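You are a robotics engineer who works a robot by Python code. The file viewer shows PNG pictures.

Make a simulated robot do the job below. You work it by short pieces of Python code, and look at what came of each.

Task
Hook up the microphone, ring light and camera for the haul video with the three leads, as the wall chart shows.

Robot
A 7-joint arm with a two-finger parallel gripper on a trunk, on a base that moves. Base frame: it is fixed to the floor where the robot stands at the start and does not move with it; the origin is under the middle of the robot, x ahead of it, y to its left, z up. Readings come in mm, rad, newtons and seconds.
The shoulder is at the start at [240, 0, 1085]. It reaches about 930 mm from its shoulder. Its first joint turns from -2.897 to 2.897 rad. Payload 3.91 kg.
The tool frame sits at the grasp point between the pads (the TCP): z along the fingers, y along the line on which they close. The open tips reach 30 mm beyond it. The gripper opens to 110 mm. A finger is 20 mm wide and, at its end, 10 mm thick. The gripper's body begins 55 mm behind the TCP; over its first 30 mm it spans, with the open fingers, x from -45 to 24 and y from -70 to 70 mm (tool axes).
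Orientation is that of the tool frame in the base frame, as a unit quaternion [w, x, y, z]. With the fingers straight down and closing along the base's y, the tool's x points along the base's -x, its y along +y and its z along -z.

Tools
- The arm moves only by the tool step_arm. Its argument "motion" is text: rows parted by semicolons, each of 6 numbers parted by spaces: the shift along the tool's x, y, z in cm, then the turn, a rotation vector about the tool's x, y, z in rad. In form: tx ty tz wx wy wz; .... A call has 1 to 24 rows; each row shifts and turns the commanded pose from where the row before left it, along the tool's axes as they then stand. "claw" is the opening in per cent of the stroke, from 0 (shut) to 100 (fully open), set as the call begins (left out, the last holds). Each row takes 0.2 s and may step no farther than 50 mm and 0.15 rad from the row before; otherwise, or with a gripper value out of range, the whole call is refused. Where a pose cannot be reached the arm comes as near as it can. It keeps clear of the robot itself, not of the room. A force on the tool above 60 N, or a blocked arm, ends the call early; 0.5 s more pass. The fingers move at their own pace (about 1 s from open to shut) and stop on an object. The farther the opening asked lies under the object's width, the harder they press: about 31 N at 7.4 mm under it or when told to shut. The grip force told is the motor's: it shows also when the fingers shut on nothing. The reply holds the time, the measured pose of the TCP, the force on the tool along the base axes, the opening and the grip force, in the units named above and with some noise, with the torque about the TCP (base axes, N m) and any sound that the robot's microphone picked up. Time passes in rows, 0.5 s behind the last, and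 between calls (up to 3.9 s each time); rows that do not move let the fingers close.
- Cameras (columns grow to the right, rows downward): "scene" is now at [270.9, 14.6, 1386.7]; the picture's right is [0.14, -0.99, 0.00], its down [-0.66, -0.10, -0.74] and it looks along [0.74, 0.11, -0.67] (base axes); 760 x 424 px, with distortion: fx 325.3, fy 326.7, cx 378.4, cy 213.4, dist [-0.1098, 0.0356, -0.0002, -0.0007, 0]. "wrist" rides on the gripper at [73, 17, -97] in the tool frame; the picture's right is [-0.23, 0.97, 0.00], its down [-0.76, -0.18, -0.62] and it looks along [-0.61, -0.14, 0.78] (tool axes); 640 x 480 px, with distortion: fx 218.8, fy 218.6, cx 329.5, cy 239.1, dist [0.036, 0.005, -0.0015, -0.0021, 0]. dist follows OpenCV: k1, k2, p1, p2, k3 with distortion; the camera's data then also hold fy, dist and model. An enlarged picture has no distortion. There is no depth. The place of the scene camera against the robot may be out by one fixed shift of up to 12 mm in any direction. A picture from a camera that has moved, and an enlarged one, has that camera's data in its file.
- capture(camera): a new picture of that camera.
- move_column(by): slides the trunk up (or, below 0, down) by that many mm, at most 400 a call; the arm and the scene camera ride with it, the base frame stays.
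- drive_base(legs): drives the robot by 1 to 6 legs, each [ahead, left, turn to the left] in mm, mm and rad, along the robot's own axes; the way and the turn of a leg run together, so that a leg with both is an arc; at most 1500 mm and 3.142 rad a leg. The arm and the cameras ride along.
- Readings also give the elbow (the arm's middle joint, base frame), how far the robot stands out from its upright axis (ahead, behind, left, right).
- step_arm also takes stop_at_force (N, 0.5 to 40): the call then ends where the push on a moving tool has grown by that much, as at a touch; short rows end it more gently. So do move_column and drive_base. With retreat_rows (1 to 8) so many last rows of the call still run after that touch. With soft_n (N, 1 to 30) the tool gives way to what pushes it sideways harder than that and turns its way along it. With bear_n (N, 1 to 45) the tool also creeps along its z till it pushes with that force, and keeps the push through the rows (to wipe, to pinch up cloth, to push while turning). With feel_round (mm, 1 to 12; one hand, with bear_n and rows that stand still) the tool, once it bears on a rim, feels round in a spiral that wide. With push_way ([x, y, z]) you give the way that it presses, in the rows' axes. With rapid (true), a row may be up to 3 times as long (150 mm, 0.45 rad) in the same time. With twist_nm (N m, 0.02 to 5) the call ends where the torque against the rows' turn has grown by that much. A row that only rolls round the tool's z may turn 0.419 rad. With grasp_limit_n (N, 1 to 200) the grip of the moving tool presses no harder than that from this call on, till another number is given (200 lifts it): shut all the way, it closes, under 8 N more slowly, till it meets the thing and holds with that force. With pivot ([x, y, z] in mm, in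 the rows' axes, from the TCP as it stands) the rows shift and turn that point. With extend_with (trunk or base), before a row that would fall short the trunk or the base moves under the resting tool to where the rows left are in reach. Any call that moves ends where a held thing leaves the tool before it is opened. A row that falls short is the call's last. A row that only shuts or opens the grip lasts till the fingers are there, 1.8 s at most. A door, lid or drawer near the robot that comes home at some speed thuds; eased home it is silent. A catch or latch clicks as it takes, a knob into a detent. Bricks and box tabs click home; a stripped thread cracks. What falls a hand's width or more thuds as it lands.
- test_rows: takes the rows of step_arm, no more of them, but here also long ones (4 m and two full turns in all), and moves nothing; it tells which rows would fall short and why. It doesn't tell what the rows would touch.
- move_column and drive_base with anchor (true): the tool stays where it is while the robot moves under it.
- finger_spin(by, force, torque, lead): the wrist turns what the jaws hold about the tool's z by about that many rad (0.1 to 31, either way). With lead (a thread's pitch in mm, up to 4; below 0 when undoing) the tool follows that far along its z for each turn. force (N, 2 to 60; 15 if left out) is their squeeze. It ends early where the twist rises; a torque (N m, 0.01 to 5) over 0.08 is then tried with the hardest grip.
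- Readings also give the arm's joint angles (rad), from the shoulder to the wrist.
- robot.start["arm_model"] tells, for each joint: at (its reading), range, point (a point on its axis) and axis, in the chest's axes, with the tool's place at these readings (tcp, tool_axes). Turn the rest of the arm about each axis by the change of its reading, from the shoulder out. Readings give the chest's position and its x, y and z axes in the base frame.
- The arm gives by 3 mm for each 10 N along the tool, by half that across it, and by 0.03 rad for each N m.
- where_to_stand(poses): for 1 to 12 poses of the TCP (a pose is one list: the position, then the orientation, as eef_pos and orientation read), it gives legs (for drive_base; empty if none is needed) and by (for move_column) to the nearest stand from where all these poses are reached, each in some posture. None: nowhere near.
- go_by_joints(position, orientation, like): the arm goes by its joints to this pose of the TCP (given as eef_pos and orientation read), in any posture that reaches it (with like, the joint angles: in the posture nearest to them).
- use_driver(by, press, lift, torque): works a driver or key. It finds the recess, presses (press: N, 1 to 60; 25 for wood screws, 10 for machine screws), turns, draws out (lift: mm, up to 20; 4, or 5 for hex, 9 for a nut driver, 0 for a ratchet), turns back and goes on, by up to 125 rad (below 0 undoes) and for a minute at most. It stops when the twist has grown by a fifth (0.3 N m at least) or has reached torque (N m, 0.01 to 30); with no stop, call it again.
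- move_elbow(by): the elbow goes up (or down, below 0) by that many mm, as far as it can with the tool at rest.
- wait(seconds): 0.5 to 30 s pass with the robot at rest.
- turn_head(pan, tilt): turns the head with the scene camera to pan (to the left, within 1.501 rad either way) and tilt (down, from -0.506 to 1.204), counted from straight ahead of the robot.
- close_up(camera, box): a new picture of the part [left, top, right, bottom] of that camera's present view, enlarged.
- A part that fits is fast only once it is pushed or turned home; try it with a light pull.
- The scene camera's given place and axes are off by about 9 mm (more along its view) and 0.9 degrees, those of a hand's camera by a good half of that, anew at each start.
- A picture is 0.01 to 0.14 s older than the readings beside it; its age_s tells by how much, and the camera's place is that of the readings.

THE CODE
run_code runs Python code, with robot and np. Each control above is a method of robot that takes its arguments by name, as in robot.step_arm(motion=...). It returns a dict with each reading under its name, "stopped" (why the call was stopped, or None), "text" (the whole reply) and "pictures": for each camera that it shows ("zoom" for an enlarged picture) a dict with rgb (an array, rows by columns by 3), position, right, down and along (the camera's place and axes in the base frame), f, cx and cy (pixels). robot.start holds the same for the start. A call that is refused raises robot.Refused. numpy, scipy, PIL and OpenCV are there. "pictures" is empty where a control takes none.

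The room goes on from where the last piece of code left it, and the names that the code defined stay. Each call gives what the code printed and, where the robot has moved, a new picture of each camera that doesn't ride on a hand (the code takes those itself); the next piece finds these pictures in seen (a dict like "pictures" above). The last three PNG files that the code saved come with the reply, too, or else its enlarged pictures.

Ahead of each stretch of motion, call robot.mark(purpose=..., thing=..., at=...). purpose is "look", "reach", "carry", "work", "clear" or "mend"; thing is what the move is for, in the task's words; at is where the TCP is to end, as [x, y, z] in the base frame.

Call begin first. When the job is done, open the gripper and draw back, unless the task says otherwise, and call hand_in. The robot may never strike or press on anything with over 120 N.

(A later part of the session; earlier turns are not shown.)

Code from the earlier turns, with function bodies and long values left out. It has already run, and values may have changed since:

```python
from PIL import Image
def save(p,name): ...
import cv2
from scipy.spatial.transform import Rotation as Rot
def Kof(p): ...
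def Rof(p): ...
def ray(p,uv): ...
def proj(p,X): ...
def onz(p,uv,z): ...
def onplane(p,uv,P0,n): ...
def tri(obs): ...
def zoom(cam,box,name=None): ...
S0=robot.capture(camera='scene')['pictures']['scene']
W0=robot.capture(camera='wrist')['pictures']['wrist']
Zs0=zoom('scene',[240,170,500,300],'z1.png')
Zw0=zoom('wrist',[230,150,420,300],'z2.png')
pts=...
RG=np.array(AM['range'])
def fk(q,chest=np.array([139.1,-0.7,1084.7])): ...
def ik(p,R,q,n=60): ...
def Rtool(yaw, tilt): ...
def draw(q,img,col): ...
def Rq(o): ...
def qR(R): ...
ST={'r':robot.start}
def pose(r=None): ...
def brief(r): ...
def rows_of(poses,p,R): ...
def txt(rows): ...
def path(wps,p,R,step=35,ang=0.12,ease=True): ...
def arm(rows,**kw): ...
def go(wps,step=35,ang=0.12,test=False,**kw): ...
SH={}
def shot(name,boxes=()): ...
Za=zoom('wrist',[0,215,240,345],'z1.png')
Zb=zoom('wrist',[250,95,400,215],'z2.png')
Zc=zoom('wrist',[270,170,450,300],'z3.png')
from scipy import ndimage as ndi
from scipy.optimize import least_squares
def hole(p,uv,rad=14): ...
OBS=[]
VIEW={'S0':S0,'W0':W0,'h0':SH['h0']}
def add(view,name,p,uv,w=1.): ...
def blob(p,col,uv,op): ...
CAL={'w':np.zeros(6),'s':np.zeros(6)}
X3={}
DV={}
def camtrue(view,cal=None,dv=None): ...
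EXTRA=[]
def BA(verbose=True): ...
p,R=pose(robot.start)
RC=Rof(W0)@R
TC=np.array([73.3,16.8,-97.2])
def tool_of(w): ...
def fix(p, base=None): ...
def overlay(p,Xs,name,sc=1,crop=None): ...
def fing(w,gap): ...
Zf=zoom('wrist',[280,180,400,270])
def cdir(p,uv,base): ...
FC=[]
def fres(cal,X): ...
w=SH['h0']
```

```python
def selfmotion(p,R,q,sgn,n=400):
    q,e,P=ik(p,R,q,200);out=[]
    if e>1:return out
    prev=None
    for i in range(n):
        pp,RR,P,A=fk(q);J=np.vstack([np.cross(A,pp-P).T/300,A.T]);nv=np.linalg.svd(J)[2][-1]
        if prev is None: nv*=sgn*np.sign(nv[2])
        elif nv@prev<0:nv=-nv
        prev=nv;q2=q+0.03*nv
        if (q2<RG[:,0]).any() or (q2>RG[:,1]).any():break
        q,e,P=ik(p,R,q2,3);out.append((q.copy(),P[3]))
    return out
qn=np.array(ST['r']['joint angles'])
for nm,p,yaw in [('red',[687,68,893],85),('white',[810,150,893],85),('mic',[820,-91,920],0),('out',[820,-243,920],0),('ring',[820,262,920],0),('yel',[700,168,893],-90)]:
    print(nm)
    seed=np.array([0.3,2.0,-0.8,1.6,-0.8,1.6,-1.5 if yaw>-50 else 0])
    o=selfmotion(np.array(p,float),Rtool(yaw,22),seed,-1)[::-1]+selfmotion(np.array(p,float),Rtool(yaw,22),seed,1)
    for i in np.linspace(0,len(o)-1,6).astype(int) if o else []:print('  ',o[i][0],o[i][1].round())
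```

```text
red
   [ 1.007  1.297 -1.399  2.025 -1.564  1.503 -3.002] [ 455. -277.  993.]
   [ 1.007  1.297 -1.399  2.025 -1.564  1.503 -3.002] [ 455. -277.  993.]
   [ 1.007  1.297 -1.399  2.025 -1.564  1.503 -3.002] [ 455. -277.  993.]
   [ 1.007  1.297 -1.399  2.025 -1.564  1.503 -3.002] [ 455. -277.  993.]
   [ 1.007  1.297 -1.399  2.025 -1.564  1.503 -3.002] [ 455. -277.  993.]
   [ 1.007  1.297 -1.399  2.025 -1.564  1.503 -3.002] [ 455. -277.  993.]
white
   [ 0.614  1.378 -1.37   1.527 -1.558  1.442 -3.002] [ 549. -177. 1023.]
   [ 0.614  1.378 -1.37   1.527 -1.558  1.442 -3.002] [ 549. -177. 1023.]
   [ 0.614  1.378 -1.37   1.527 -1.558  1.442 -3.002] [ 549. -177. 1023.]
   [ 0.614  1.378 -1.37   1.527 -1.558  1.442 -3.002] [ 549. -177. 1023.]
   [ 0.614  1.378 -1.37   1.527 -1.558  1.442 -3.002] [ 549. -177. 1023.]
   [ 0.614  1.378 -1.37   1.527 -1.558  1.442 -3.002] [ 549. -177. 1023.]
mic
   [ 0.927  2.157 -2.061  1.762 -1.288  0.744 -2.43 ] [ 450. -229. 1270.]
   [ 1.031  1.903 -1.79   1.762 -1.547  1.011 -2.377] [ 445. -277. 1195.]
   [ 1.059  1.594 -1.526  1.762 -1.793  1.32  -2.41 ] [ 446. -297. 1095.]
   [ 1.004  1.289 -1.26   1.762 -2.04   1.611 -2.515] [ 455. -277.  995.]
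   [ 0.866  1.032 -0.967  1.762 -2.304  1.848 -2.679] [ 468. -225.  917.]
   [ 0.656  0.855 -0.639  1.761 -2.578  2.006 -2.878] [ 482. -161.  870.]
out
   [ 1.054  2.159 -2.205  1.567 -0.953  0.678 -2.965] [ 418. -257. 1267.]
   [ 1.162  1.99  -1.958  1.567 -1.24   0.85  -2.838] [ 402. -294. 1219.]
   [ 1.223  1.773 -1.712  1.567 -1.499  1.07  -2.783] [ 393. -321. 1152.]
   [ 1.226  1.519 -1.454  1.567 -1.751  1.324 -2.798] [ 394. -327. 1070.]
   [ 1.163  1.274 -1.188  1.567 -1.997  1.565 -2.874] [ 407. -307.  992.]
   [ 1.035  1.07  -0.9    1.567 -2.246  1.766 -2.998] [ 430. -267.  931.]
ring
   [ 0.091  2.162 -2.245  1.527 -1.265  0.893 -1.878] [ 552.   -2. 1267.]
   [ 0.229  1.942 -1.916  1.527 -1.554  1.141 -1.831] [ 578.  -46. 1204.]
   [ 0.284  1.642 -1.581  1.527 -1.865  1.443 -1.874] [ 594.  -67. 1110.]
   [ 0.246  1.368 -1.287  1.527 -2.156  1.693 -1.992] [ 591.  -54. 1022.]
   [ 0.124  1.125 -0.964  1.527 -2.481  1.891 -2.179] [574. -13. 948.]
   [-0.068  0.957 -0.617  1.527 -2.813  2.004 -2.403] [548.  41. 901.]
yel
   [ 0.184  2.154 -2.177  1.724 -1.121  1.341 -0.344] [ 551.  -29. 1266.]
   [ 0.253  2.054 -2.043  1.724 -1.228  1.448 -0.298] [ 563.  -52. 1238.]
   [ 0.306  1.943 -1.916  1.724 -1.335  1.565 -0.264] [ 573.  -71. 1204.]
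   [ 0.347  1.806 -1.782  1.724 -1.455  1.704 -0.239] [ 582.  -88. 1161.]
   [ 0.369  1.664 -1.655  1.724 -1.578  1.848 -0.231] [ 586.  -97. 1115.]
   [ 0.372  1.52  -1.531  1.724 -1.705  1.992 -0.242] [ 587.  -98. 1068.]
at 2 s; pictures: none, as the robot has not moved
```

```python
for nm,p,yaw in [('hov',[685,40,960],85),('red',[687,68,893],85),('white',[810,150,893],85),('mic',[820,-91,920],0),('out',[820,-243,920],0),('ring',[820,262,920],0),('yel',[700,168,893],-90)]:
    print(nm)
    seed=np.array([0.6,1.9,-1.8,1.8,1.6,-1.2,-0.5 if yaw>50 else (1 if yaw>-50 else 2.7)])
    o=selfmotion(np.array(p,float),Rtool(yaw,22),seed,-1)[::-1]+selfmotion(np.array(p,float),Rtool(yaw,22),seed,1)
    for i in np.linspace(0,len(o)-1,5).astype(int) if o else []:print('  ',o[i][0],o[i][1].round())
    if nm=='hov':oh=o
for qt,_ in [oh[0],oh[len(oh)//4],oh[len(oh)//2]]:
    print('to',qt)
    for s in np.linspace(0,1,9):
        pp,RR,P,A=fk(qn+(qt-qn)*s);print('   ',pp.round(),(pp+RR@TC).round(),P[5].round())
```

```text
hov
   [ 1.068  2.155 -1.784  2.01   2.368 -0.893 -0.872] [ 416. -251. 1277.]
   [ 1.103  1.893 -1.6    2.01   2.094 -1.102 -0.68 ] [ 425. -290. 1198.]
   [ 1.079  1.566 -1.393  2.01   1.842 -1.404 -0.547] [ 440. -302. 1089.]
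   [ 0.995  1.278 -1.188  2.01   1.649 -1.7   -0.495] [ 456. -275.  993.]
   [ 0.834  1.015 -0.929  2.01   1.454 -2.    -0.501] [ 473. -217.  913.]
red
   [ 0.894  2.161 -2.008  2.024  2.352 -0.689 -0.861] [ 457. -220. 1273.]
   [ 0.999  1.874 -1.772  2.024  1.998 -0.939 -0.625] [ 455. -273. 1185.]
   [ 1.029  1.497 -1.529  2.024  1.707 -1.303 -0.509] [ 455. -290. 1060.]
   [ 0.965  1.131 -1.277  2.025  1.471 -1.674 -0.503] [ 455. -253.  940.]
   [ 0.788  0.825 -0.963  2.025  1.237 -2.005 -0.578] [ 456. -177.  855.]
white
   [ 0.385  2.158 -2.347  1.526  2.76  -0.759 -1.108] [ 539.  -95. 1263.]
   [ 0.565  1.911 -1.954  1.526  2.238 -0.937 -0.793] [ 547. -157. 1192.]
   [ 0.631  1.523 -1.525  1.526  1.74  -1.297 -0.617] [ 550. -185. 1069.]
   [ 0.522  1.14  -1.074  1.526  1.316 -1.694 -0.634] [ 544. -140.  949.]
   [ 0.244  0.886 -0.558  1.526  0.905 -2.004 -0.793] [533. -54. 880.]
mic
   [ 0.923  2.163 -2.069  1.761  1.862 -0.738  0.708] [ 450. -228. 1272.]
   [ 1.048  1.816 -1.711  1.761  1.522 -1.1    0.763] [ 445. -287. 1167.]
   [ 1.041  1.438 -1.395  1.761  1.227 -1.471  0.687] [ 450. -292. 1043.]
   [ 0.914  1.099 -1.055  1.761  0.916 -1.787  0.515] [ 464. -242.  937.]
   [ 0.662  0.859 -0.647  1.761  0.571 -2.003  0.269] [ 482. -163.  871.]
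out
   [ 1.05   2.164 -2.212  1.567  2.198 -0.674  0.171] [ 418. -256. 1268.]
   [ 1.214  1.824 -1.765  1.567  1.698 -1.019  0.352] [ 394. -317. 1168.]
   [ 1.199  1.379 -1.308  1.567  1.254 -1.462  0.308] [ 400. -319. 1025.]
   [ 0.991  1.027 -0.82   1.567  0.829 -1.81   0.105] [ 436. -255.  919.]
   [ 0.629  0.85  -0.257  1.567  0.383 -2.006 -0.19 ] [ 481. -166.  873.]
ring
   [ 0.092  2.161 -2.242  1.526  1.875 -0.895  1.264] [ 552.   -2. 1267.]
   [ 0.256  1.859 -1.815  1.527  1.497 -1.229  1.308] [ 584.  -55. 1179.]
   [ 0.274  1.493 -1.424  1.527  1.124 -1.582  1.213] [ 595.  -64. 1062.]
   [ 0.161  1.178 -1.045  1.527  0.741 -1.851  1.013] [579. -25. 963.]
   [-0.07   0.956 -0.615  1.527  0.327 -2.004  0.738] [548.  41. 901.]
yel
   [ 0.178  2.16  -2.187  1.724  2.028 -1.334  2.794] [ 550.  -27. 1268.]
   [ 0.263  2.035 -2.02   1.724  1.894 -1.468  2.85 ] [ 565.  -56. 1232.]
   [ 0.333  1.862 -1.835  1.724  1.734 -1.648  2.895] [ 579.  -82. 1179.]
   [ 0.366  1.689 -1.677  1.724  1.586 -1.823  2.911] [ 586.  -96. 1123.]
   [ 0.371  1.513 -1.525  1.724  1.431 -1.998  2.899] [ 587.  -98. 1066.]
to [ 1.068  2.155 -1.784  2.01   2.368 -0.893 -0.872]
    [657. 108. 997.] [ 549.   96. 1055.] [ 573.   85. 1183.]
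    [585. 164. 989.] [ 513.  135. 1084.] [ 589.   80. 1176.]
    [ 547.  215. 1034.] [ 519.  169. 1144.] [ 604.   72. 1169.]
    [ 575.  249. 1094.] [ 582.  182. 1197.] [ 619.   61. 1162.]
    [ 655.  248. 1126.] [ 677.  159. 1208.] [ 633.   47. 1156.]
    [ 741.  206. 1106.] [ 757.  100. 1167.] [ 647.   30. 1152.]
    [ 783.  136. 1046.] [ 778.   24. 1097.] [ 659.   10. 1149.]
    [758.  71. 983.] [ 736.  -37. 1038.] [ 669.  -12. 1149.]
    [685.  40. 960.] [ 659.  -63. 1023.] [ 678.  -37. 1150.]
to [ 1.103  1.893 -1.6    2.01   2.094 -1.102 -0.68 ]
    [657. 108. 997.] [ 549.   96. 1055.] [ 573.   85. 1183.]
    [593. 171. 997.] [ 517.  138. 1088.] [ 589.   76. 1179.]
    [ 562.  223. 1050.] [ 526.  169. 1155.] [ 604.   65. 1174.]
    [ 593.  249. 1120.] [ 590.  172. 1215.] [ 619.   52. 1169.]
    [ 674.  238. 1159.] [ 684.  139. 1231.] [ 633.   37. 1165.]
    [ 759.  191. 1139.] [ 761.   78. 1188.] [ 646.   21. 1160.]
    [ 798.  126. 1071.] [ 780.   11. 1110.] [ 658.    4. 1156.]
    [768.  70. 996.] [ 736.  -39. 1043.] [ 669.  -16. 1153.]
    [685.  40. 960.] [ 659.  -63. 1023.] [ 678.  -37. 1150.]
to [ 1.079  1.566 -1.393  2.01   1.842 -1.404 -0.547]
    [657. 108. 997.] [ 549.   96. 1055.] [ 573.   85. 1183.]
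    [ 599.  182. 1007.] [ 520.  144. 1094.] [ 589.   73. 1181.]
    [ 575.  236. 1076.] [ 532.  170. 1170.] [ 604.   60. 1178.]
    [ 613.  251. 1159.] [ 598.  159. 1239.] [ 618.   46. 1175.]
    [ 698.  223. 1202.] [ 692.  112. 1255.] [ 632.   31. 1171.]
    [ 783.  167. 1176.] [ 766.   49. 1205.] [ 645.   16. 1166.]
    [ 817.  108. 1094.] [ 781.   -7. 1118.] [ 657.   -1. 1161.]
    [ 778.   66. 1005.] [ 734.  -42. 1045.] [ 668.  -18. 1156.]
    [685.  40. 960.] [ 659.  -63. 1023.] [ 678.  -37. 1150.]
at 2 s; pictures: none, as the robot has not moved
```

```python
hv=np.array([722,50,950.]);Rh=Rtool(85.3,25)
o=selfmotion(hv,Rh,np.array([0.9,1.9,-1.8,1.8,2,-1.0,-0.7]),-1)
qt=min(o,key=lambda x:abs(x[0][1]-2.03))[0];print(qt)
tr=[fk(qn+(qt-qn)*s) for s in np.linspace(0,1,21)]
tips=np.array([t[0]+t[1]@[0,0,30] for t in tr]);print(tips.max(0),tips.min(0))
robot.mark(purpose='reach',thing='red lead, first plug',at=hv.tolist())
try:
    r=robot.go_by_joints(position=hv.tolist(),orientation=qR(Rh),like=qt.tolist());ST['r']=r;brief(r)
    shot('r1');Z=zoom('wrist',[270,120,430,240],'z1.png')
except robot.Refused as e:print(e)
```

```text
[ 0.994  2.033 -1.787  1.886  2.316 -0.936 -0.879]
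[ 835.644  286.223 1127.543] [552.256  62.636 922.811]
t 7.7 p [720.8  49.7 949.2] yaw 85.3 tilt 25.1 roll -0.2 F [0.0, -0.3, 0.9] T [0.02, 0.02, 0.01] gap 31.0 0.1 stop None
    joint angles: [1.018, 1.939, -1.712, 1.894, 2.203, -1.002, -0.806] | elbow: [445.7, -269.3, 1209.1] | chest position: [139.3, -1.5, 1086.4]
at 8 s; pictures: scene, w.png, z1.png
```

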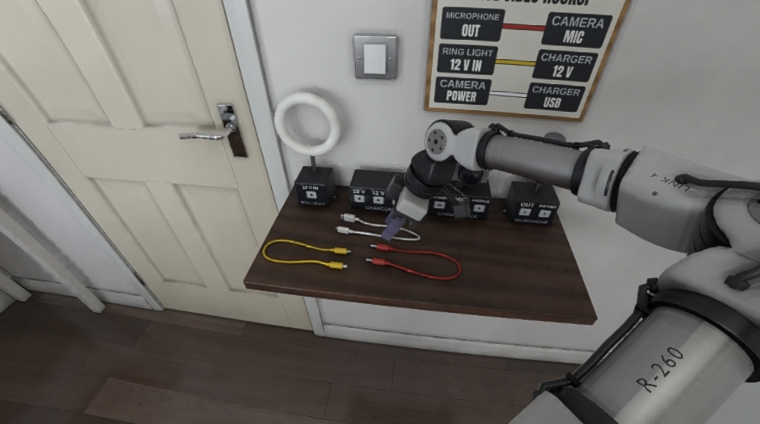

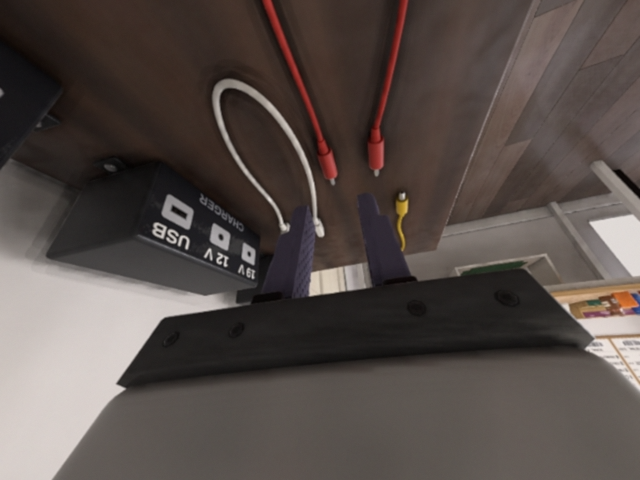

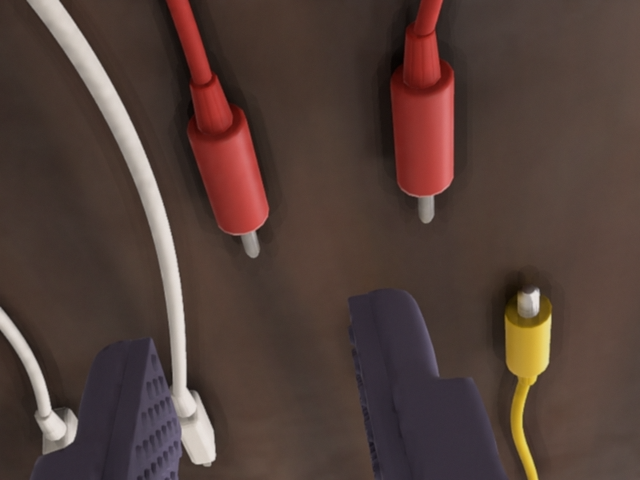

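```python
def projc(view,X):
    o,R=camtrue(view);q=dict(VIEW[view]);q['position']=o;q['right'],q['down'],q['along']=R;return proj(q,X)
def zat(cam,uv,half=53):
    Wd,H=(640,480) if cam=='wrist' else (760,424);hw=half;hh=half*H/Wd
    u=np.clip(uv[0],hw,Wd-hw);v=np.clip(uv[1],hh,H-hh)
    return zoom(cam,[int(u-hw),int(v-hh),int(u+hw),int(v+hh)])
def seesock(view,names,half=53,rad=30):
    cam='scene' if view[0]=='S' else 'wrist';out=[]
    for n in names:
        uv=projc(view,X3[n])[0];z=zat(cam,uv,half)
        o,R=camtrue(view);d=Rof(VIEW[view]).T@(R@(X3[n]-o));g=proj(z,np.array(z['position'])+d)[0]
        h=hole(z,g,rad);add(view,n,z,h);print(view,n,g.round(1),None if h is None else h.round(1));out.append(z)
    return out
VIEW['r1']=SH['r1'];X3['out']=np.array([847.4,-243.1,896.5]);X3['mph']=np.array([847.4,-289,896.5])
VIEW['S1']=robot.capture(camera='scene')['pictures']['scene'];print(VIEW['S1']['position'])
zs=seesock('r1',['usb','12','19']);save(zs[0],'z1.png')
zs=seesock('S1',['ring','19','12','pow','ph','out','mph'],63,18);save(zs[-2],'z2.png')
add('h0','Rfar_tip',Zb,(257,279),.4);add('h0','Rnear_tip',Zb,(267.5,151),.4);add('h0','Yfar_tip',Zb,(406,208),.3)
add('r1','Rfar_tip',Z,(254,254),.3);add('r1','Rnear_tip',Z,(427,219),.3)
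add('r1','Rfar',Z,blob(Z,'r',(228,175),45),.3);add('r1','Rnear',Z,blob(Z,'r',(423,130),45),.3)
BA()
```

```text
[ 270.9   14.6 1388. ]
r1 usb [313.4 244.7] [329.4 242. ]
r1 12 [314.9 243.8] [325.6 240.7]
r1 19 [321.5 243.6] [328.3 239.4]
S1 ring [386.8 216.7] [387.2 217.4]
S1 19 [382.2 214.5] [382.8 215.1]
S1 12 [380.9 214.7] [381.3 214.8]
S1 pow [376.1 214.6] [376.4 214.8]
S1 ph [377.8 212.9] [378.  212.9]
S1 out [374.9 214.4] [374.4 214.3]
S1 mph [373. 215.] [372.5 214.9]
wrist [ -2.582  -1.174   0.203 -10.438   0.502  14.675] +- [0.401 0.298 0.586 1.497 1.995 2.888]
scene [ 1.51   4.177 -5.755  3.824  3.631 -8.519] rms 0.9851732747087948 [('r1', 'Rnear', np.float64(5.2))]
12 [846.511  98.854 895.982] [0.623 0.678 0.639]
19 [846.481 144.52  895.841] [0.568 0.644 0.583]
Rfar [726.261  72.002 867.91 ] [0.575 0.561 0.803]
Rfar_tip [729.538  99.488 865.715] [0.583 0.625 0.782]
Rnear [687.375  75.189 866.914] [0.642 0.545 0.898]
Rnear_tip [689.571 102.784 865.777] [0.547 0.576 0.747]
Yfar [704.794 161.403 867.638] [1.288 0.733 1.633]
Ynear [664.927 161.693 868.181] [1.036 0.732 1.624]
mic [846.207 -89.753 897.385] [1.438 1.144 1.23 ]
out [ 846.15  -240.237  898.214] [1.902 2.095 1.675]
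ph [ 846.114 -135.328  897.684] [1.6   1.356 1.364]
pow [846.298 -44.126 897.103] [1.313 0.916 1.106]
ring [846.515 263.004 895.373] [0.945 0.804 0.866]
usb [846.591  53.03  896.095] [0.746 0.661 0.697]
at 8 s; pictures: z1.png, z2.png
```

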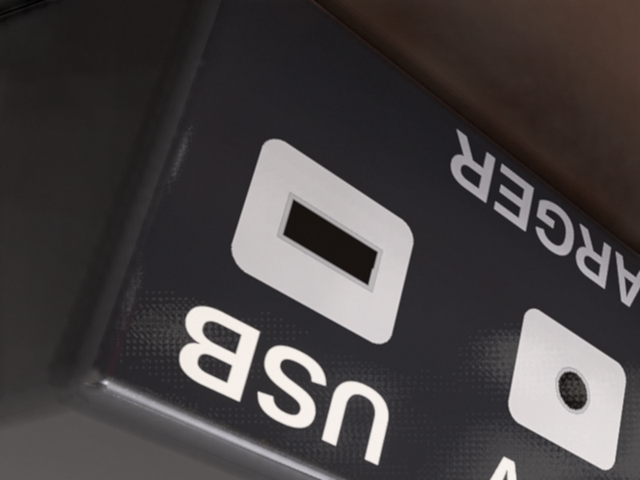

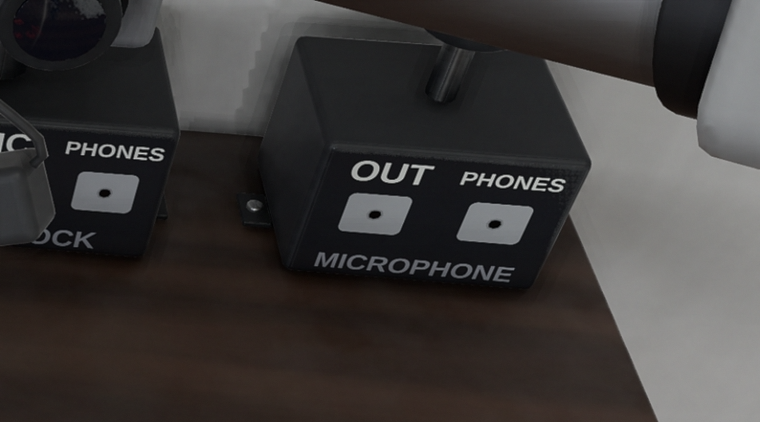

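```python
OBS[:]=[o for o in OBS if not o[1].startswith(('R','Y'))]
SOCK=['ring','19','12','usb','pow','mic','ph','out','mph']
def level(cal,X):
    z=np.array([X[n][2] for n in SOCK if n in X]);return (z-z.mean())/0.3
EXTRA[:]=[fres,level];BA()
def fixv(p,view):
    o,R=camtrue(view);D=R.T@Rof(VIEW[view]);q=dict(p);q['position']=o;q['right'],q['down'],q['along']=Rof(p)@D.T;return q
def cmask(p,col):
    a=cv2.GaussianBlur(p['rgb'].astype(np.float32),(0,0),0.8);r_,g_,b_=a[...,0],a[...,1],a[...,2]
    return {'r':(r_-g_>42),'y':(g_-b_>45),'w':(np.minimum(g_,b_)>100),'m':(np.minimum(g_,b_)>80)&(abs(r_-g_)<22)&(abs(g_-b_)<22)}[col]
def cont(m):
    cs,_=cv2.findContours(cv2.resize(m.astype(np.uint8),None,fx=3,fy=3,interpolation=cv2.INTER_NEAREST),cv2.RETR_LIST,cv2.CHAIN_APPROX_NONE)
    return (np.vstack([c[::4,0] for c in cs])+.5)/3-.5
TH=np.linspace(0,2*np.pi,40,endpoint=False)
def ringp(a,r): return np.c_[np.full(len(TH),a),r*np.cos(TH),r*np.sin(TH)]
def roundparts(L,rb,lp,rp):
    return {'body':np.vstack([ringp(-L/2,rb-.7),ringp(-L/2+.7,rb),ringp(L/2-.7,rb),ringp(L/2,rb-.7)]),'pin':np.vstack([ringp(L/2,rp),ringp(L/2+lp-1.5,rp),ringp(L/2+lp,rp*.55)]),'rel':np.vstack([ringp(-L/2,3.4),ringp(-L/2-10,2.7)])}
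def hull(p,X):
    uv=proj(p,X);return uv[cv2.convexHull(uv.astype(np.float32),returnPoints=False)[:,0]]
def sdist(H,P):
    A=H;B=np.roll(H,-1,0);E=B-A;d=P[:,None]-A[None];t=np.clip((d*E).sum(2)/np.maximum((E*E).sum(1),1e-12),0,1)
    D=np.linalg.norm(d-t[...,None]*E,axis=2).min(1);cr=E[None,:,0]*d[...,1]-E[None,:,1]*d[...,0]
    return np.where((cr>=0).all(1)|(cr<=0).all(1),-D,D)
def Rplug(yaw,pitch,roll=0): return Rot.from_euler('ZYX',[yaw,-pitch,roll],degrees=True).as_matrix()
def fitparts(items,fn,x0,prior=None,gates=(10,5,2.5)):
    # items: (picture, colour); fn(x,i)-> dict of part points in the world
    x=np.array(x0,float);C=[(cont(cmask(p,c)),cont(cmask(p,'m'))) for p,c in items]
    for g in gates:
        sel=[]
        for i,(p,c) in enumerate(items):
            H={k:hull(p,v) for k,v in fn(x,i).items()}
            for part,P in (('body',C[i][0]),('pin',C[i][1])):
                lo,hi=H[part].min(0)-g,H[part].max(0)+g;P=P[((P>lo)&(P<hi)).all(1)]
                if len(P)==0:continue
                k=np.abs(sdist(H[part],P))<g
                for oth in H:
                    if oth!=part and not(part=='body' and oth=='pin'):k&=sdist(H[oth],P)>3
                if k.sum():sel.append((i,part,P[k]))
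        def res(x):
            F=[fn(x,i) for i in range(len(items))]
            r=[sdist(hull(items[i][0],F[i][part]),P) for i,part,P in sel]
            if prior:r.append(prior(x))
            return np.concatenate(r)
        s=least_squares(res,x,loss='soft_l1',f_scale=1,x_scale=1,diff_step=None);x=s.x
    ims=[]
    for i,(p,c) in enumerate(items):
        im=p['rgb'].copy()
        for k,v in fn(x,i).items():cv2.polylines(im,[(hull(p,v)*16).round().astype(np.int32)],True,(0,255,0),1,cv2.LINE_AA,4)
        for j,part,P in sel:
            if j==i:
                for u,v in P.round().astype(int):im[np.clip(v,0,im.shape[0]-1),np.clip(u,0,im.shape[1]-1)]=(0,120,255)
        ims.append(im)
    h=max(i.shape[0] for i in ims);Image.fromarray(np.hstack([np.pad(i,((0,h-i.shape[0]),(0,0),(0,0))) for i in ims])).save('fit.png')
    print('fit',x,'rms %.2f'%np.sqrt((s.fun**2).mean()),[(i,pt,len(P)) for i,pt,P in sel]);return x
def place(parts,c,R): return {k:v@R.T+c for k,v in parts.items()}
it=[(fixv(Zb,'h0'),'r'),(fixv(Z,'r1'),'r')]
for c0 in ([687,75,868],[726.3,72,868]):
    xr=fitparts(it,lambda x,i:place(roundparts(*x[5:9]),x[:3],Rplug(x[3],x[4])),c0+[85,0,26,7.5,14,1.75],gates=(14,7,3))
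```

```text
wrist [-2.693 -1.276  0.25  -9.681  1.676 10.243] +- [0.383 0.297 0.576 1.509 1.947 2.102]
scene [ -1.299   4.332  -7.051   3.845  -1.046 -13.021] rms 0.23338154953723128 []
12 [846.172  97.873 896.267] [0.59  0.676 0.596]
19 [846.418 143.536 896.095] [0.533 0.649 0.568]
mic [846.143 -91.245 896.263] [1.11  0.911 0.639]
out [ 846.108 -242.727  896.261] [1.667 1.709 0.661]
ph [ 846.134 -137.062  896.261] [1.298 1.096 0.641]
pow [846.201 -45.393 896.256] [0.991 0.775 0.632]
ring [846.469 261.856 896.183] [0.814 0.828 0.615]
usb [845.987  52.196 896.376] [0.68  0.635 0.615]
fit [687.806  76.121 865.426  85.964   1.146  26.812   6.069  13.353   1.648] rms 1.04 [(0, 'body', 237), (0, 'pin', 92), (1, 'body', 226), (1, 'pin', 54)]
fit [727.691  73.441 865.809  85.762   0.702  25.408   6.018  13.071   1.697] rms 0.90 [(0, 'body', 187), (0, 'pin', 79), (1, 'body', 256), (1, 'pin', 49)]
at 8 s; pictures: fit.png
```

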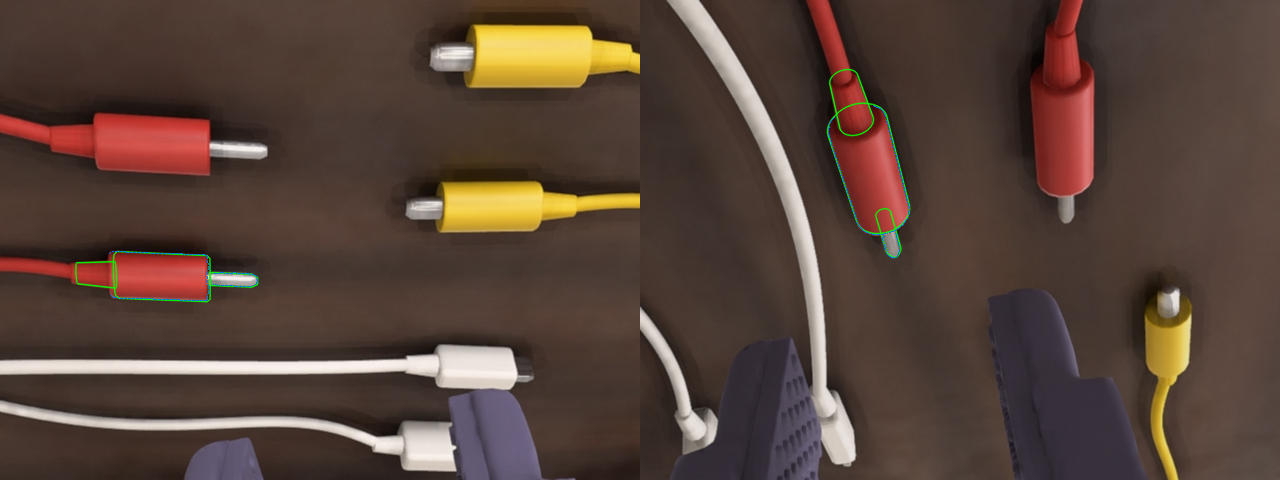

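```python
ZT=859.7
Rg=Rtool(85.7,25);tip=np.array([727.7,73.8,865.0]);tg=tip-30*Rg[:,2]
robot.mark(purpose='reach',thing='red lead, first plug',at=tg.tolist())
r=go([(tg+[0,0,6],Rg)],step=18);print(tg,tool_of(shot('r2'))[0])
p,R=pose()
r=arm(rows_of([(p+[0,0,-2*k],R) for k in (1,2,3,4)],p,R),stop_at_force=2.5)
w=shot('r3');print(tool_of(w)[0]);Z3=zoom('wrist',[275,160,395,250],'z1.png')
```

```text
t 8.9 p [729.4  61.5 899.3] yaw 85.3 tilt 24.8 roll 0.3 F [0.0, 0.9, 0.5] T [0.02, -0.02, -0.02] gap 31.0 0.0 stop None
    joint angles: [0.962, 1.833, -1.773, 1.876, 2.077, -0.972, -0.763] | elbow: [469.3, -266.3, 1174.0] | joints allow a turn about the tool's z of: [4.014, -2.269] | chest position: [139.2, -1.5, 1086.6]
[726.749  61.157 892.189] [728.739  62.305 900.33 ]
t 10.7 p [727.7  62.1 891.3] yaw 85.9 tilt 24.9 roll 0.3 F [-0.5, -0.5, 0.1] T [-0.01, -0.02, 0.02] gap 31.0 0.3 stop stopped in row 4: the force on the tool changed by as much as was asked; the commanded pose now lies on the row's line, as far along as the tool got
    joint angles: [0.958, 1.819, -1.782, 1.874, 2.063, -0.969, -0.77] | elbow: [468.8, -267.9, 1162.8] | joints allow a turn about the tool's z of: [4.014, -2.269] | chest position: [139.3, -1.5, 1086.5] | stopped in row 4: the force on the tool changed by as much as was asked; the commanded pose now lies on the row's line, as far along as the tool got
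[728.9    60.461 893.319]
at 11 s; pictures: scene, w.png, z1.png
```

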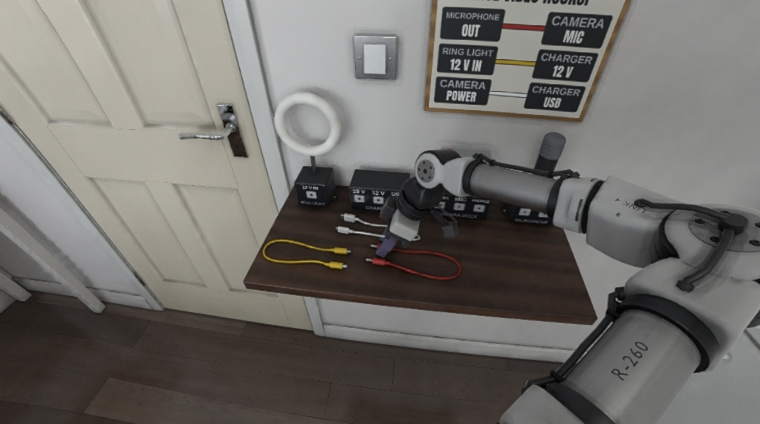

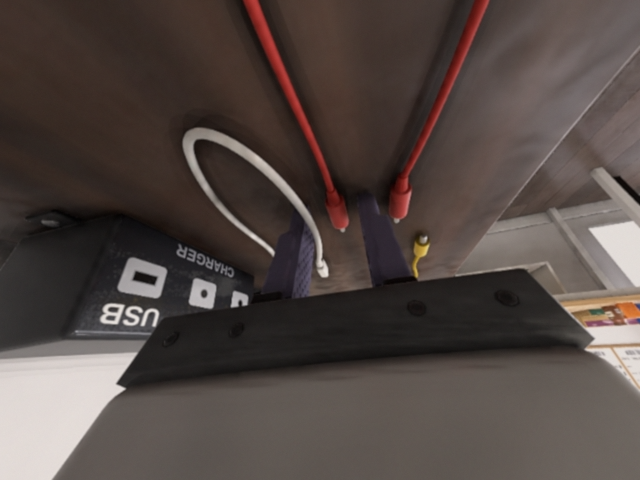

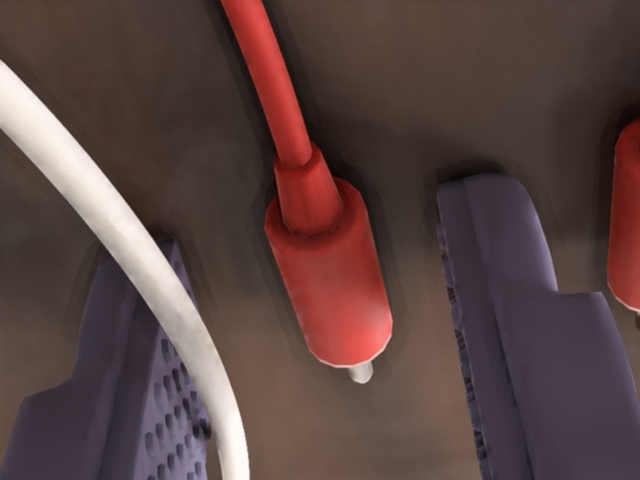

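```python
VIEW['r3']=SH['r3'];VIEW['r2']=SH['r2']
Zq=zoom('wrist',[160,110,380,300],'z1.png');zoom('scene',[325,195,435,270],'z2.png')
print('apex',tri([(fixv(Zs0,'S0'),(523,215)),(fixv(Zw0,'W0'),(129,316)),(fixv(SH['h0'],'h0'),(221,188))]))
print('C rear',tri([(fixv(Zs0,'S0'),(333,199)),(fixv(Zw0,'W0'),(314,290)),(fixv(Zb,'h0'),(406,365))]))
print('A rear',tri([(fixv(Zs0,'S0'),(349,164)),(fixv(Zw0,'W0'),(317,328)),(fixv(Zb,'h0'),(374,442))]))
print('red apex',tri([(fixv(Zs0,'S0'),(641,304)),(fixv(SH['h0'],'h0'),(71,106))]))
# near strand: rays of r1 against the curve seen in h0
strand=np.array([(226,186),(240,186),(260,186.5),(280,187),(300,187.3),(320,187.3),(340,187)],float)
from scipy.interpolate import interp1d
cv=interp1d(np.arange(7),strand,axis=0)(np.linspace(0,6,200))
for uv in [(240,86),(262,99),(280,120),(296,145),(308,172),(313,195),(314,212)]:
    b=min((tri([(fixv(SH['r1'],'r1'),uv),(fixv(SH['h0'],'h0'),c)]) for c in cv),key=lambda t:t[1][0]);print(uv,b)
for k in range(3):print(tool_of(robot.capture(camera='wrist')['pictures']['wrist'])[0])
```

```text
apex (array([756.214,  -4.944, 872.872]), [2.0, 0.9, 1.2])
C rear (array([765.986, 144.874, 865.693]), [1.2, 0.5, 0.9])
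A rear (array([803.834, 138.293, 867.98 ]), [0.3, 0.1, 0.3])
red apex (array([681.443, -89.053, 862.697]), [8.4, 8.4])
(240, 86) (array([757.331,   1.642, 867.522]), [0.0, 0.0])
(262, 99) (array([745.944,   6.285, 877.83 ]), [0.0, 0.0])
(280, 120) (array([740.926,  17.303, 882.559]), [0.0, 0.0])
(296, 145) (array([738.257,  33.468, 885.787]), [0.0, 0.0])
(308, 172) (array([739.359,  57.032, 886.467]), [0.1, 0.1])
(313, 195) (array([747.116,  89.054, 881.313]), [0.0, 0.0])
(314, 212) (array([759.449, 126.853, 871.689]), [0.0, 0.0])
[728.9    60.461 893.319]
[728.9    60.461 893.319]
[728.9    60.461 893.319]
at 11 s; pictures: z1.png, z2.png
```

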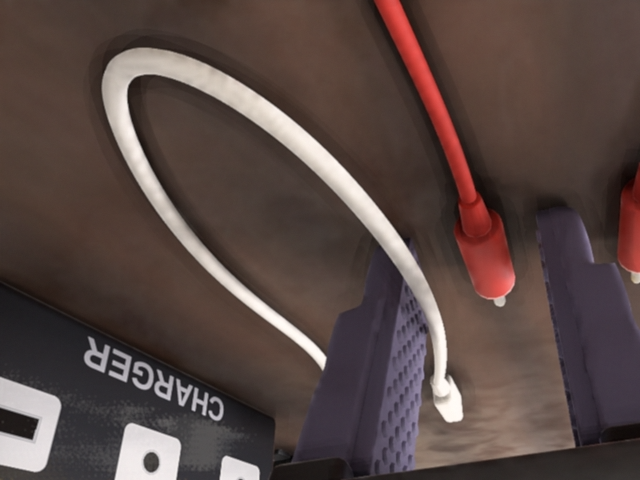

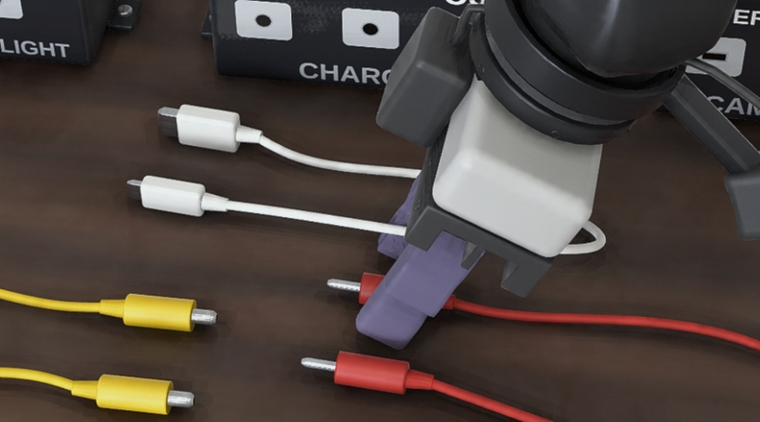

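```python
zs=seesock('r3',['usb','12'],rad=40)
BA(False);print(DV)
it=[(fixv(Zb,'h0'),'r'),(fixv(Z,'r1'),'r'),(fixv(Z3,'r3'),'r')]
xr=fitparts(it,lambda x,i:place(roundparts(*x[5:9]),x[:3],Rplug(x[3],x[4])),[727.6,72.8,865.7,85.7,0,26.8,6,13.5,1.7],gates=(20,7,3))
p,R=pose();pc,Rc_=tool_of(SH['r3']);print(Rot.from_matrix(R.T@Rc_).as_rotvec(),fk(ST['r']['joint angles'],np.array(ST['r']['chest position']))[0])
print(ST['r']['text'])
```

```text
r3 usb [315.1 241.3] [299.9 244.6]
r3 12 [317.  241.7] [309.  245.4]
wrist [-2.555 -1.445  0.579 -8.733  2.481 10.981] +- [0.378 0.28  0.552 1.396 1.93  2.057]
scene [ -1.947   4.055  -7.073   3.77   -2.319 -12.355] rms 0.3660782597295202 []
{'S0': array([ 0.007,  0.01 ,  0.003,  0.062, -0.051, -0.011]), 'W0': array([-0.029,  0.003,  0.042, -0.03 ,  0.074, -0.063]), 'h0': array([ 0.013, -0.089, -0.045, -0.235, -0.109, -0.075]), 'S1': array([-0.009, -0.006, -0.009, -0.044,  0.04 , -0.04 ]), 'r1': array([-0.357,  0.187, -0.269,  0.344,  0.654,  0.179]), 'r3': array([ 0.269, -0.077,  0.263, -0.163, -0.462, -0.018])}
fit [727.504  72.776 866.478  85.71    0.374  25.937   5.946  13.191   1.745] rms 1.31 [(0, 'body', 198), (0, 'pin', 81), (1, 'body', 247), (1, 'pin', 36), (2, 'body', 383), (2, 'pin', 44)]
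[0.001 0.001 0.   ] [727.005  60.188 891.546]
time_s: 10.7
eef_pos: [727.7, 62.1, 891.3]
orientation: [0.156, -0.666, 0.714, 0.149]
wrist_force: [-0.5, -0.5, 0.1]
wrist_torque: [-0.01, -0.02, 0.02]
finger_gap: 31.0
gripper_force: 0.3
joint angles: [0.958, 1.819, -1.782, 1.874, 2.063, -0.969, -0.77]
elbow: [468.8, -267.9, 1162.8]
joints allow a turn about the tool's z of: [4.014, -2.269]
trunk travel left (down, up): [-602.0, 81.0]
robot x, y, heading: [0.3, 3.4, -0.002]
stands out: [784.0, 340.0, 340.0, 344.0]
chest position: [139.3, -1.5, 1086.5]
chest axes: [[1.0, 0.0, 0.0], [0.0, 1.0, 0.0], [0.0, 0.0, 1.0]]
head pan, tilt: [0.143, 0.733]
stopped in row 4: the force on the tool changed by as much as was asked; the commanded pose now lies on the row's line, as far along as the tool got
at 11 s; pictures: fit.png
```

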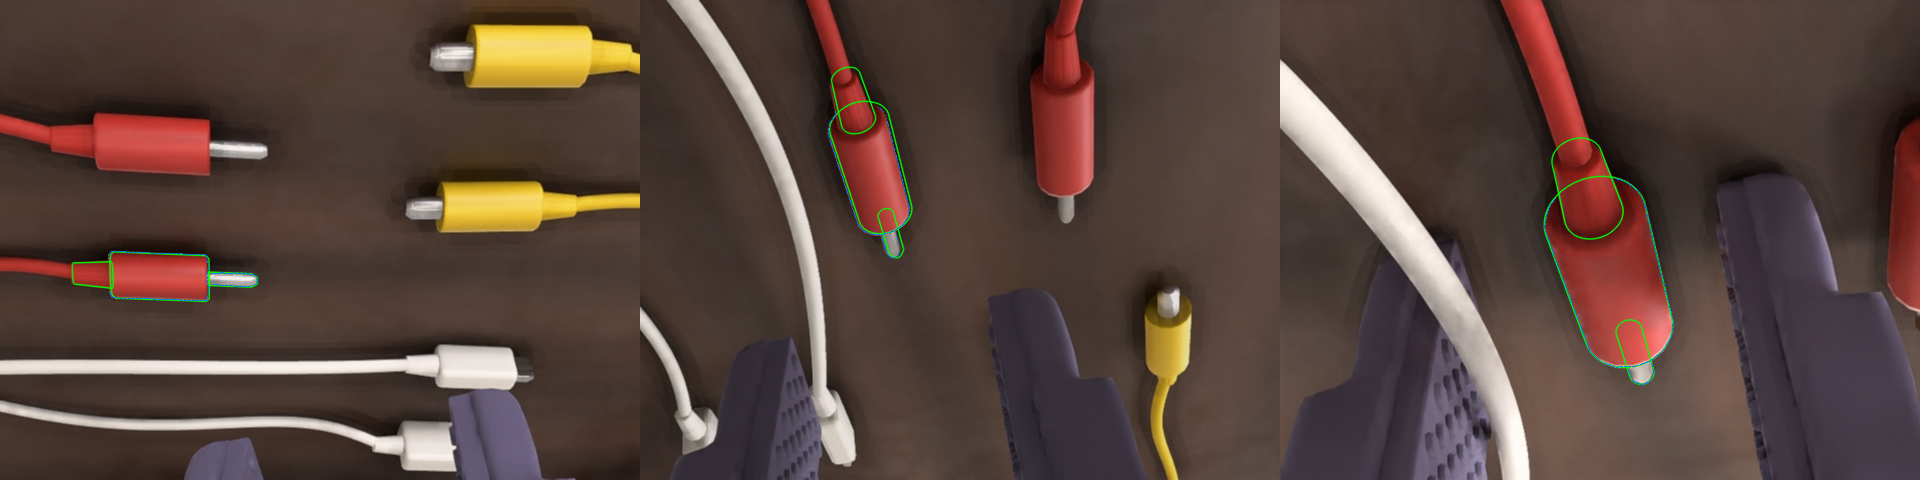

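```python
def pose(r=None):
    if r is not None: return np.array(r['eef_pos'],float),Rq(r['orientation'])
    return tool_of(robot.capture(camera='wrist')['pictures']['wrist'])
_brief=brief
def brief(r):
    p,R=pose(); f=-R[:,0]
    print('t',r['time_s'],'p',p.round(1),r['eef_pos'],'yaw %.1f tilt %.1f roll %.1f'%(np.degrees(np.arctan2(f[1],f[0])),np.degrees(np.arcsin(f[2])),np.degrees(np.arcsin(R[2,1]))),'F',r['wrist_force'],'T',r['wrist_torque'],'gap',r['finger_gap'],r['gripper_force'])
    known=('time_s','eef_pos','orientation','wrist_force','wrist_torque','finger_gap','gripper_force','trunk travel','robot x','stands out','chest','head pan','joints allow')
    print('   ',' | '.join(l for l in r['text'].split('\n') if not l.startswith(known)))
def shot(name):
    p=robot.capture(camera='wrist')['pictures']['wrist'];SH[name]=p;VIEW[name]=p;save(p,'w.png');return p
print(tool_of(SH['r1'])[0])
ZT=860.5
p,R=pose();Rg=Rtool(85.7,25);tg=np.array([726.6,61.0,893.3])
robot.mark(purpose='mend',thing='red lead, first plug (keep the white lead out of the jaws)',at=tg.tolist())
wp=[(729,60.5,903),(728.5,60.5,917),(725,61,925),(717,61.5,926),(712.5,62,921),(712,62,913),(713,62,908),(719,61.5,907.5),(725.5,61,907.5),(726.6,61,903),(726.6,61,897),tuple(tg)]
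r=arm(rows_of([(np.array(x,float),Rg) for x in wp],p,R),claw=22)
shot('r4');Z4=zoom('wrist',[275,160,395,250],'z1.png')
```

```text
[722.864  50.226 949.903]
t 13.3 p [727.1  62.8 893.9] [726.1, 61.7, 893.7] yaw 85.6 tilt 24.9 roll -0.5 F [0.9, -0.8, 4.0] T [0.02, -0.09, 0.0] gap 24.4 0.1
    joint angles: [0.967, 1.822, -1.775, 1.89, 2.049, -0.958, -0.749] | elbow: [465.6, -270.1, 1169.1]
at 14 s; pictures: scene, w.png, z1.png
```

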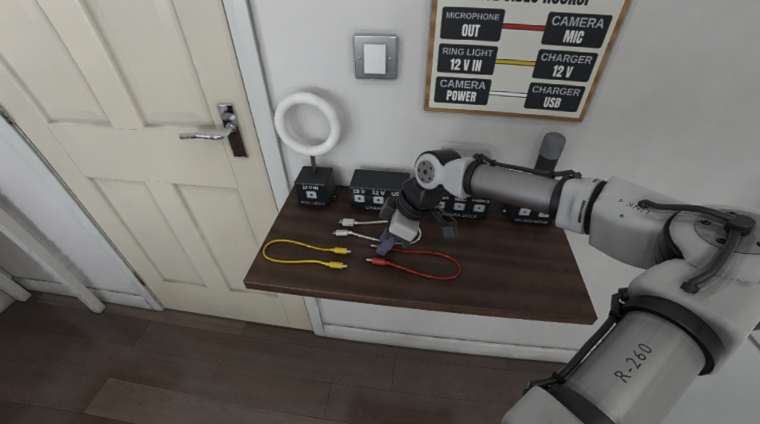

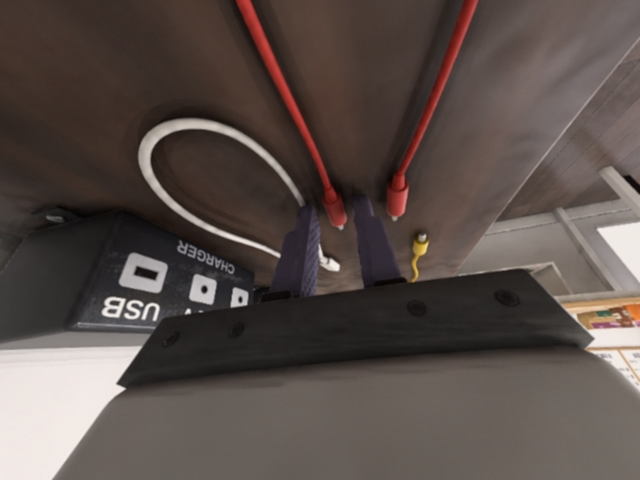

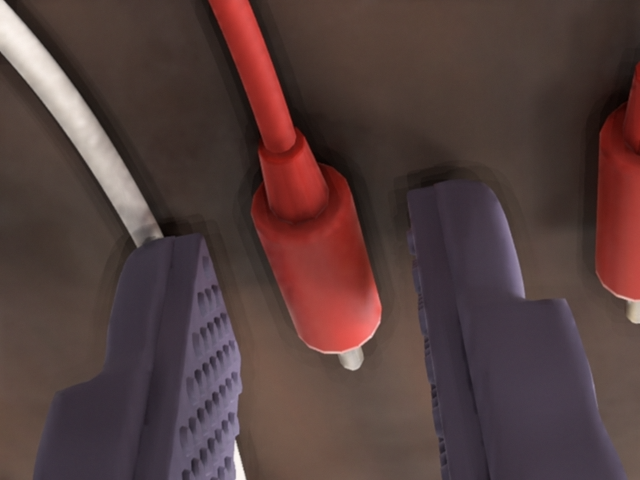

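```python
zoom('scene',[325,205,435,270],'z2.png');zoom('wrist',[270,190,360,280],'z1.png')
x=fitparts([(fix(Z4,SH['r4']),'r')],lambda x,i:place(roundparts(26,5.95,13.2,1.75),[x[0],x[1],866.4],Rplug(x[2],0)),[727.5,72.8,85.7],gates=(20,7,3))
w=fix(SH['r4'])
for uv in [(280,170),(295,190),(302,204),(321,256)]:print(onz(w,uv,ZT+2))
p,R=pose();print([ (p+R@[a,b,30]).round(1) for a in(10,-10) for b in (-12.2,-22)])
```

```text
fit [727.322  72.484  85.481] rms 1.24 [(0, 'body', 380), (0, 'pin', 44)]
[746.202  32.677 862.5  ]
[745.509  49.752 862.5  ]
[746.989  63.8   862.5  ]
[762.785 150.316 862.5  ]
[array([739.9,  65.3, 862.6]), array([749.7,  64.5, 862.7]), array([741.3,  83.4, 871. ]), array([751. ,  82.6, 871.1])]
at 15 s; pictures: z2.png, z1.png, fit.png
```

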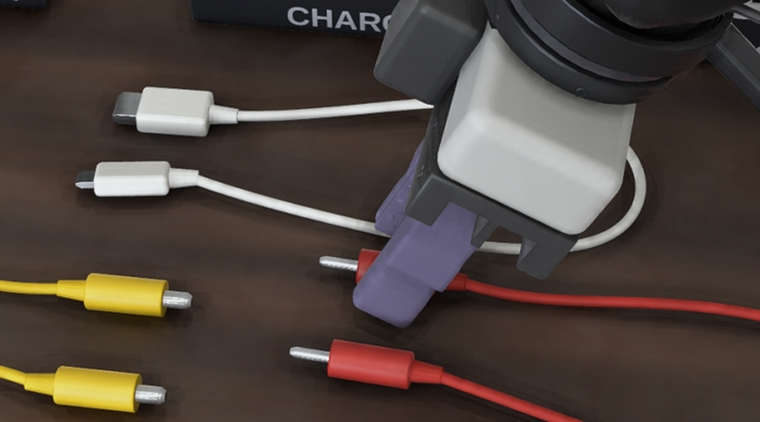

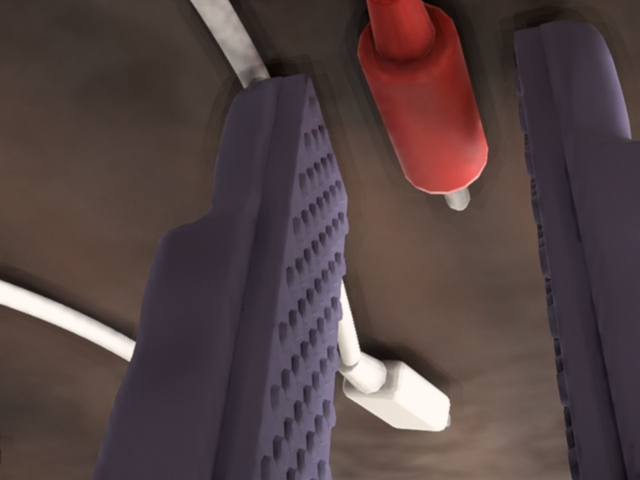

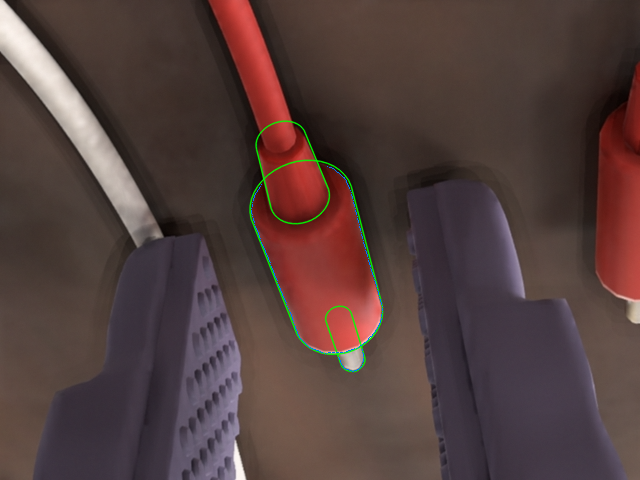

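```python
p,R=pose()
robot.mark(purpose='reach',thing='red lead, first plug',at=[726.6,61.3,893.3])
r=arm(rows_of([(p+[-0.3,-1.3,0],R)],p,R)+[np.zeros(6)]*3,claw=0)
shot('r5');Z5=zoom('wrist',[285,170,391,250],'z1.png')
```

```text
t 15.8 p [727.9  61.9 895.7] [727.9, 61.2, 894.3] yaw 85.6 tilt 25.0 roll -0.3 F [2.7, 0.9, 4.5] T [0.01, -0.13, 0.04] gap 10.7 31.7
    mean force: [1.88, 0.39, 4.39] | joint angles: [0.967, 1.82, -1.773, 1.885, 2.051, -0.962, -0.754] | elbow: [465.6, -270.1, 1169.1]
at 16 s; pictures: scene, w.png, z1.png
```

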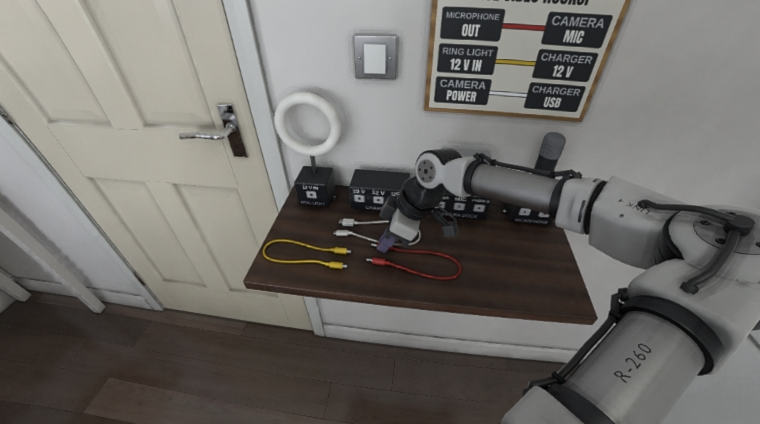

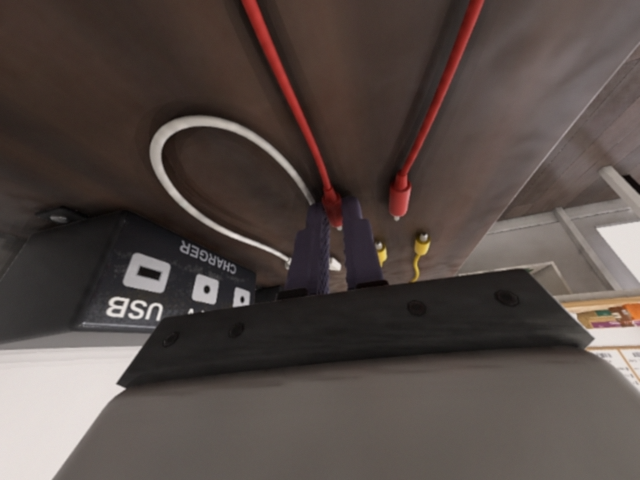

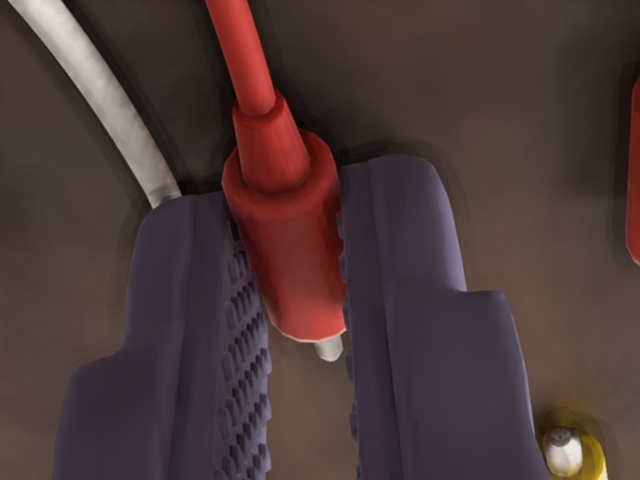

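```python
def toolcam(p,base):
    # the picture p with its calibrated pose in the tool frame
    c=CAL['w'];Rt=Rot.from_rotvec(c[3:]/1000).as_matrix()@RC
    q=dict(p);q['position']=TC+RC.T@c[:3];q['right'],q['down'],q['along']=Rof(p)@Rof(base).T@Rt;return q
def handcam(p,base,tilt=25):
    # same, in a frame at the fingertip centre: x along the level plug, z up
    q=toolcam(p,base);R=Rtool(0,tilt);q['position']=R@(q['position']-[0,0,30]);q['right'],q['down'],q['along']=Rof(q)@R.T;return q
RED=roundparts(26,5.95,13.2,1.75)
xh=fitparts([(handcam(Z5,SH['r5']),'r')],lambda x,i:place(RED,x[:3],Rplug(x[3],x[4])),[-1.5,0,-.5,0,0],prior=lambda x:np.array([x[1]/.05,x[3]/.1,(x[2]+.5)/.2]),gates=(16,7,3))
tg=np.array([789,-242.7,924.3])
robot.mark(purpose='carry',thing='red lead to microphone OUT',at=tg.tolist())
wps=[([728,58,932],Rtool(84,25)),([752,0,958],Rtool(58,25)),([775,-110,955],Rtool(20,25)),([785,-215,935],Rtool(2,25)),(tg,Rtool(0,25))]
go(wps,step=24,test=True)
r=go(wps,step=24)
shot('r6');Z6=zoom('wrist',[285,170,391,250],'z1.png')
```

```text
fit [ 0.904 -0.218 -2.509 -0.99   0.999] rms 1.42 [(0, 'body', 246), (0, 'pin', 53)]
19 every row is in reach
t 20.1 p [ 785.7 -241.8  920. ] [786.4, -242.2, 919.1] yaw 0.1 tilt 24.7 roll 0.0 F [-0.3, -1.0, -1.0] T [0.0, 0.0, 0.0] gap 10.7 31.4
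    joint angles: [1.337, 1.81, -1.731, 1.731, 1.611, -0.976, 0.421] | elbow: [355.2, -334.0, 1167.1]
at 20 s; pictures: scene, fit.png, w.png, z1.png
```

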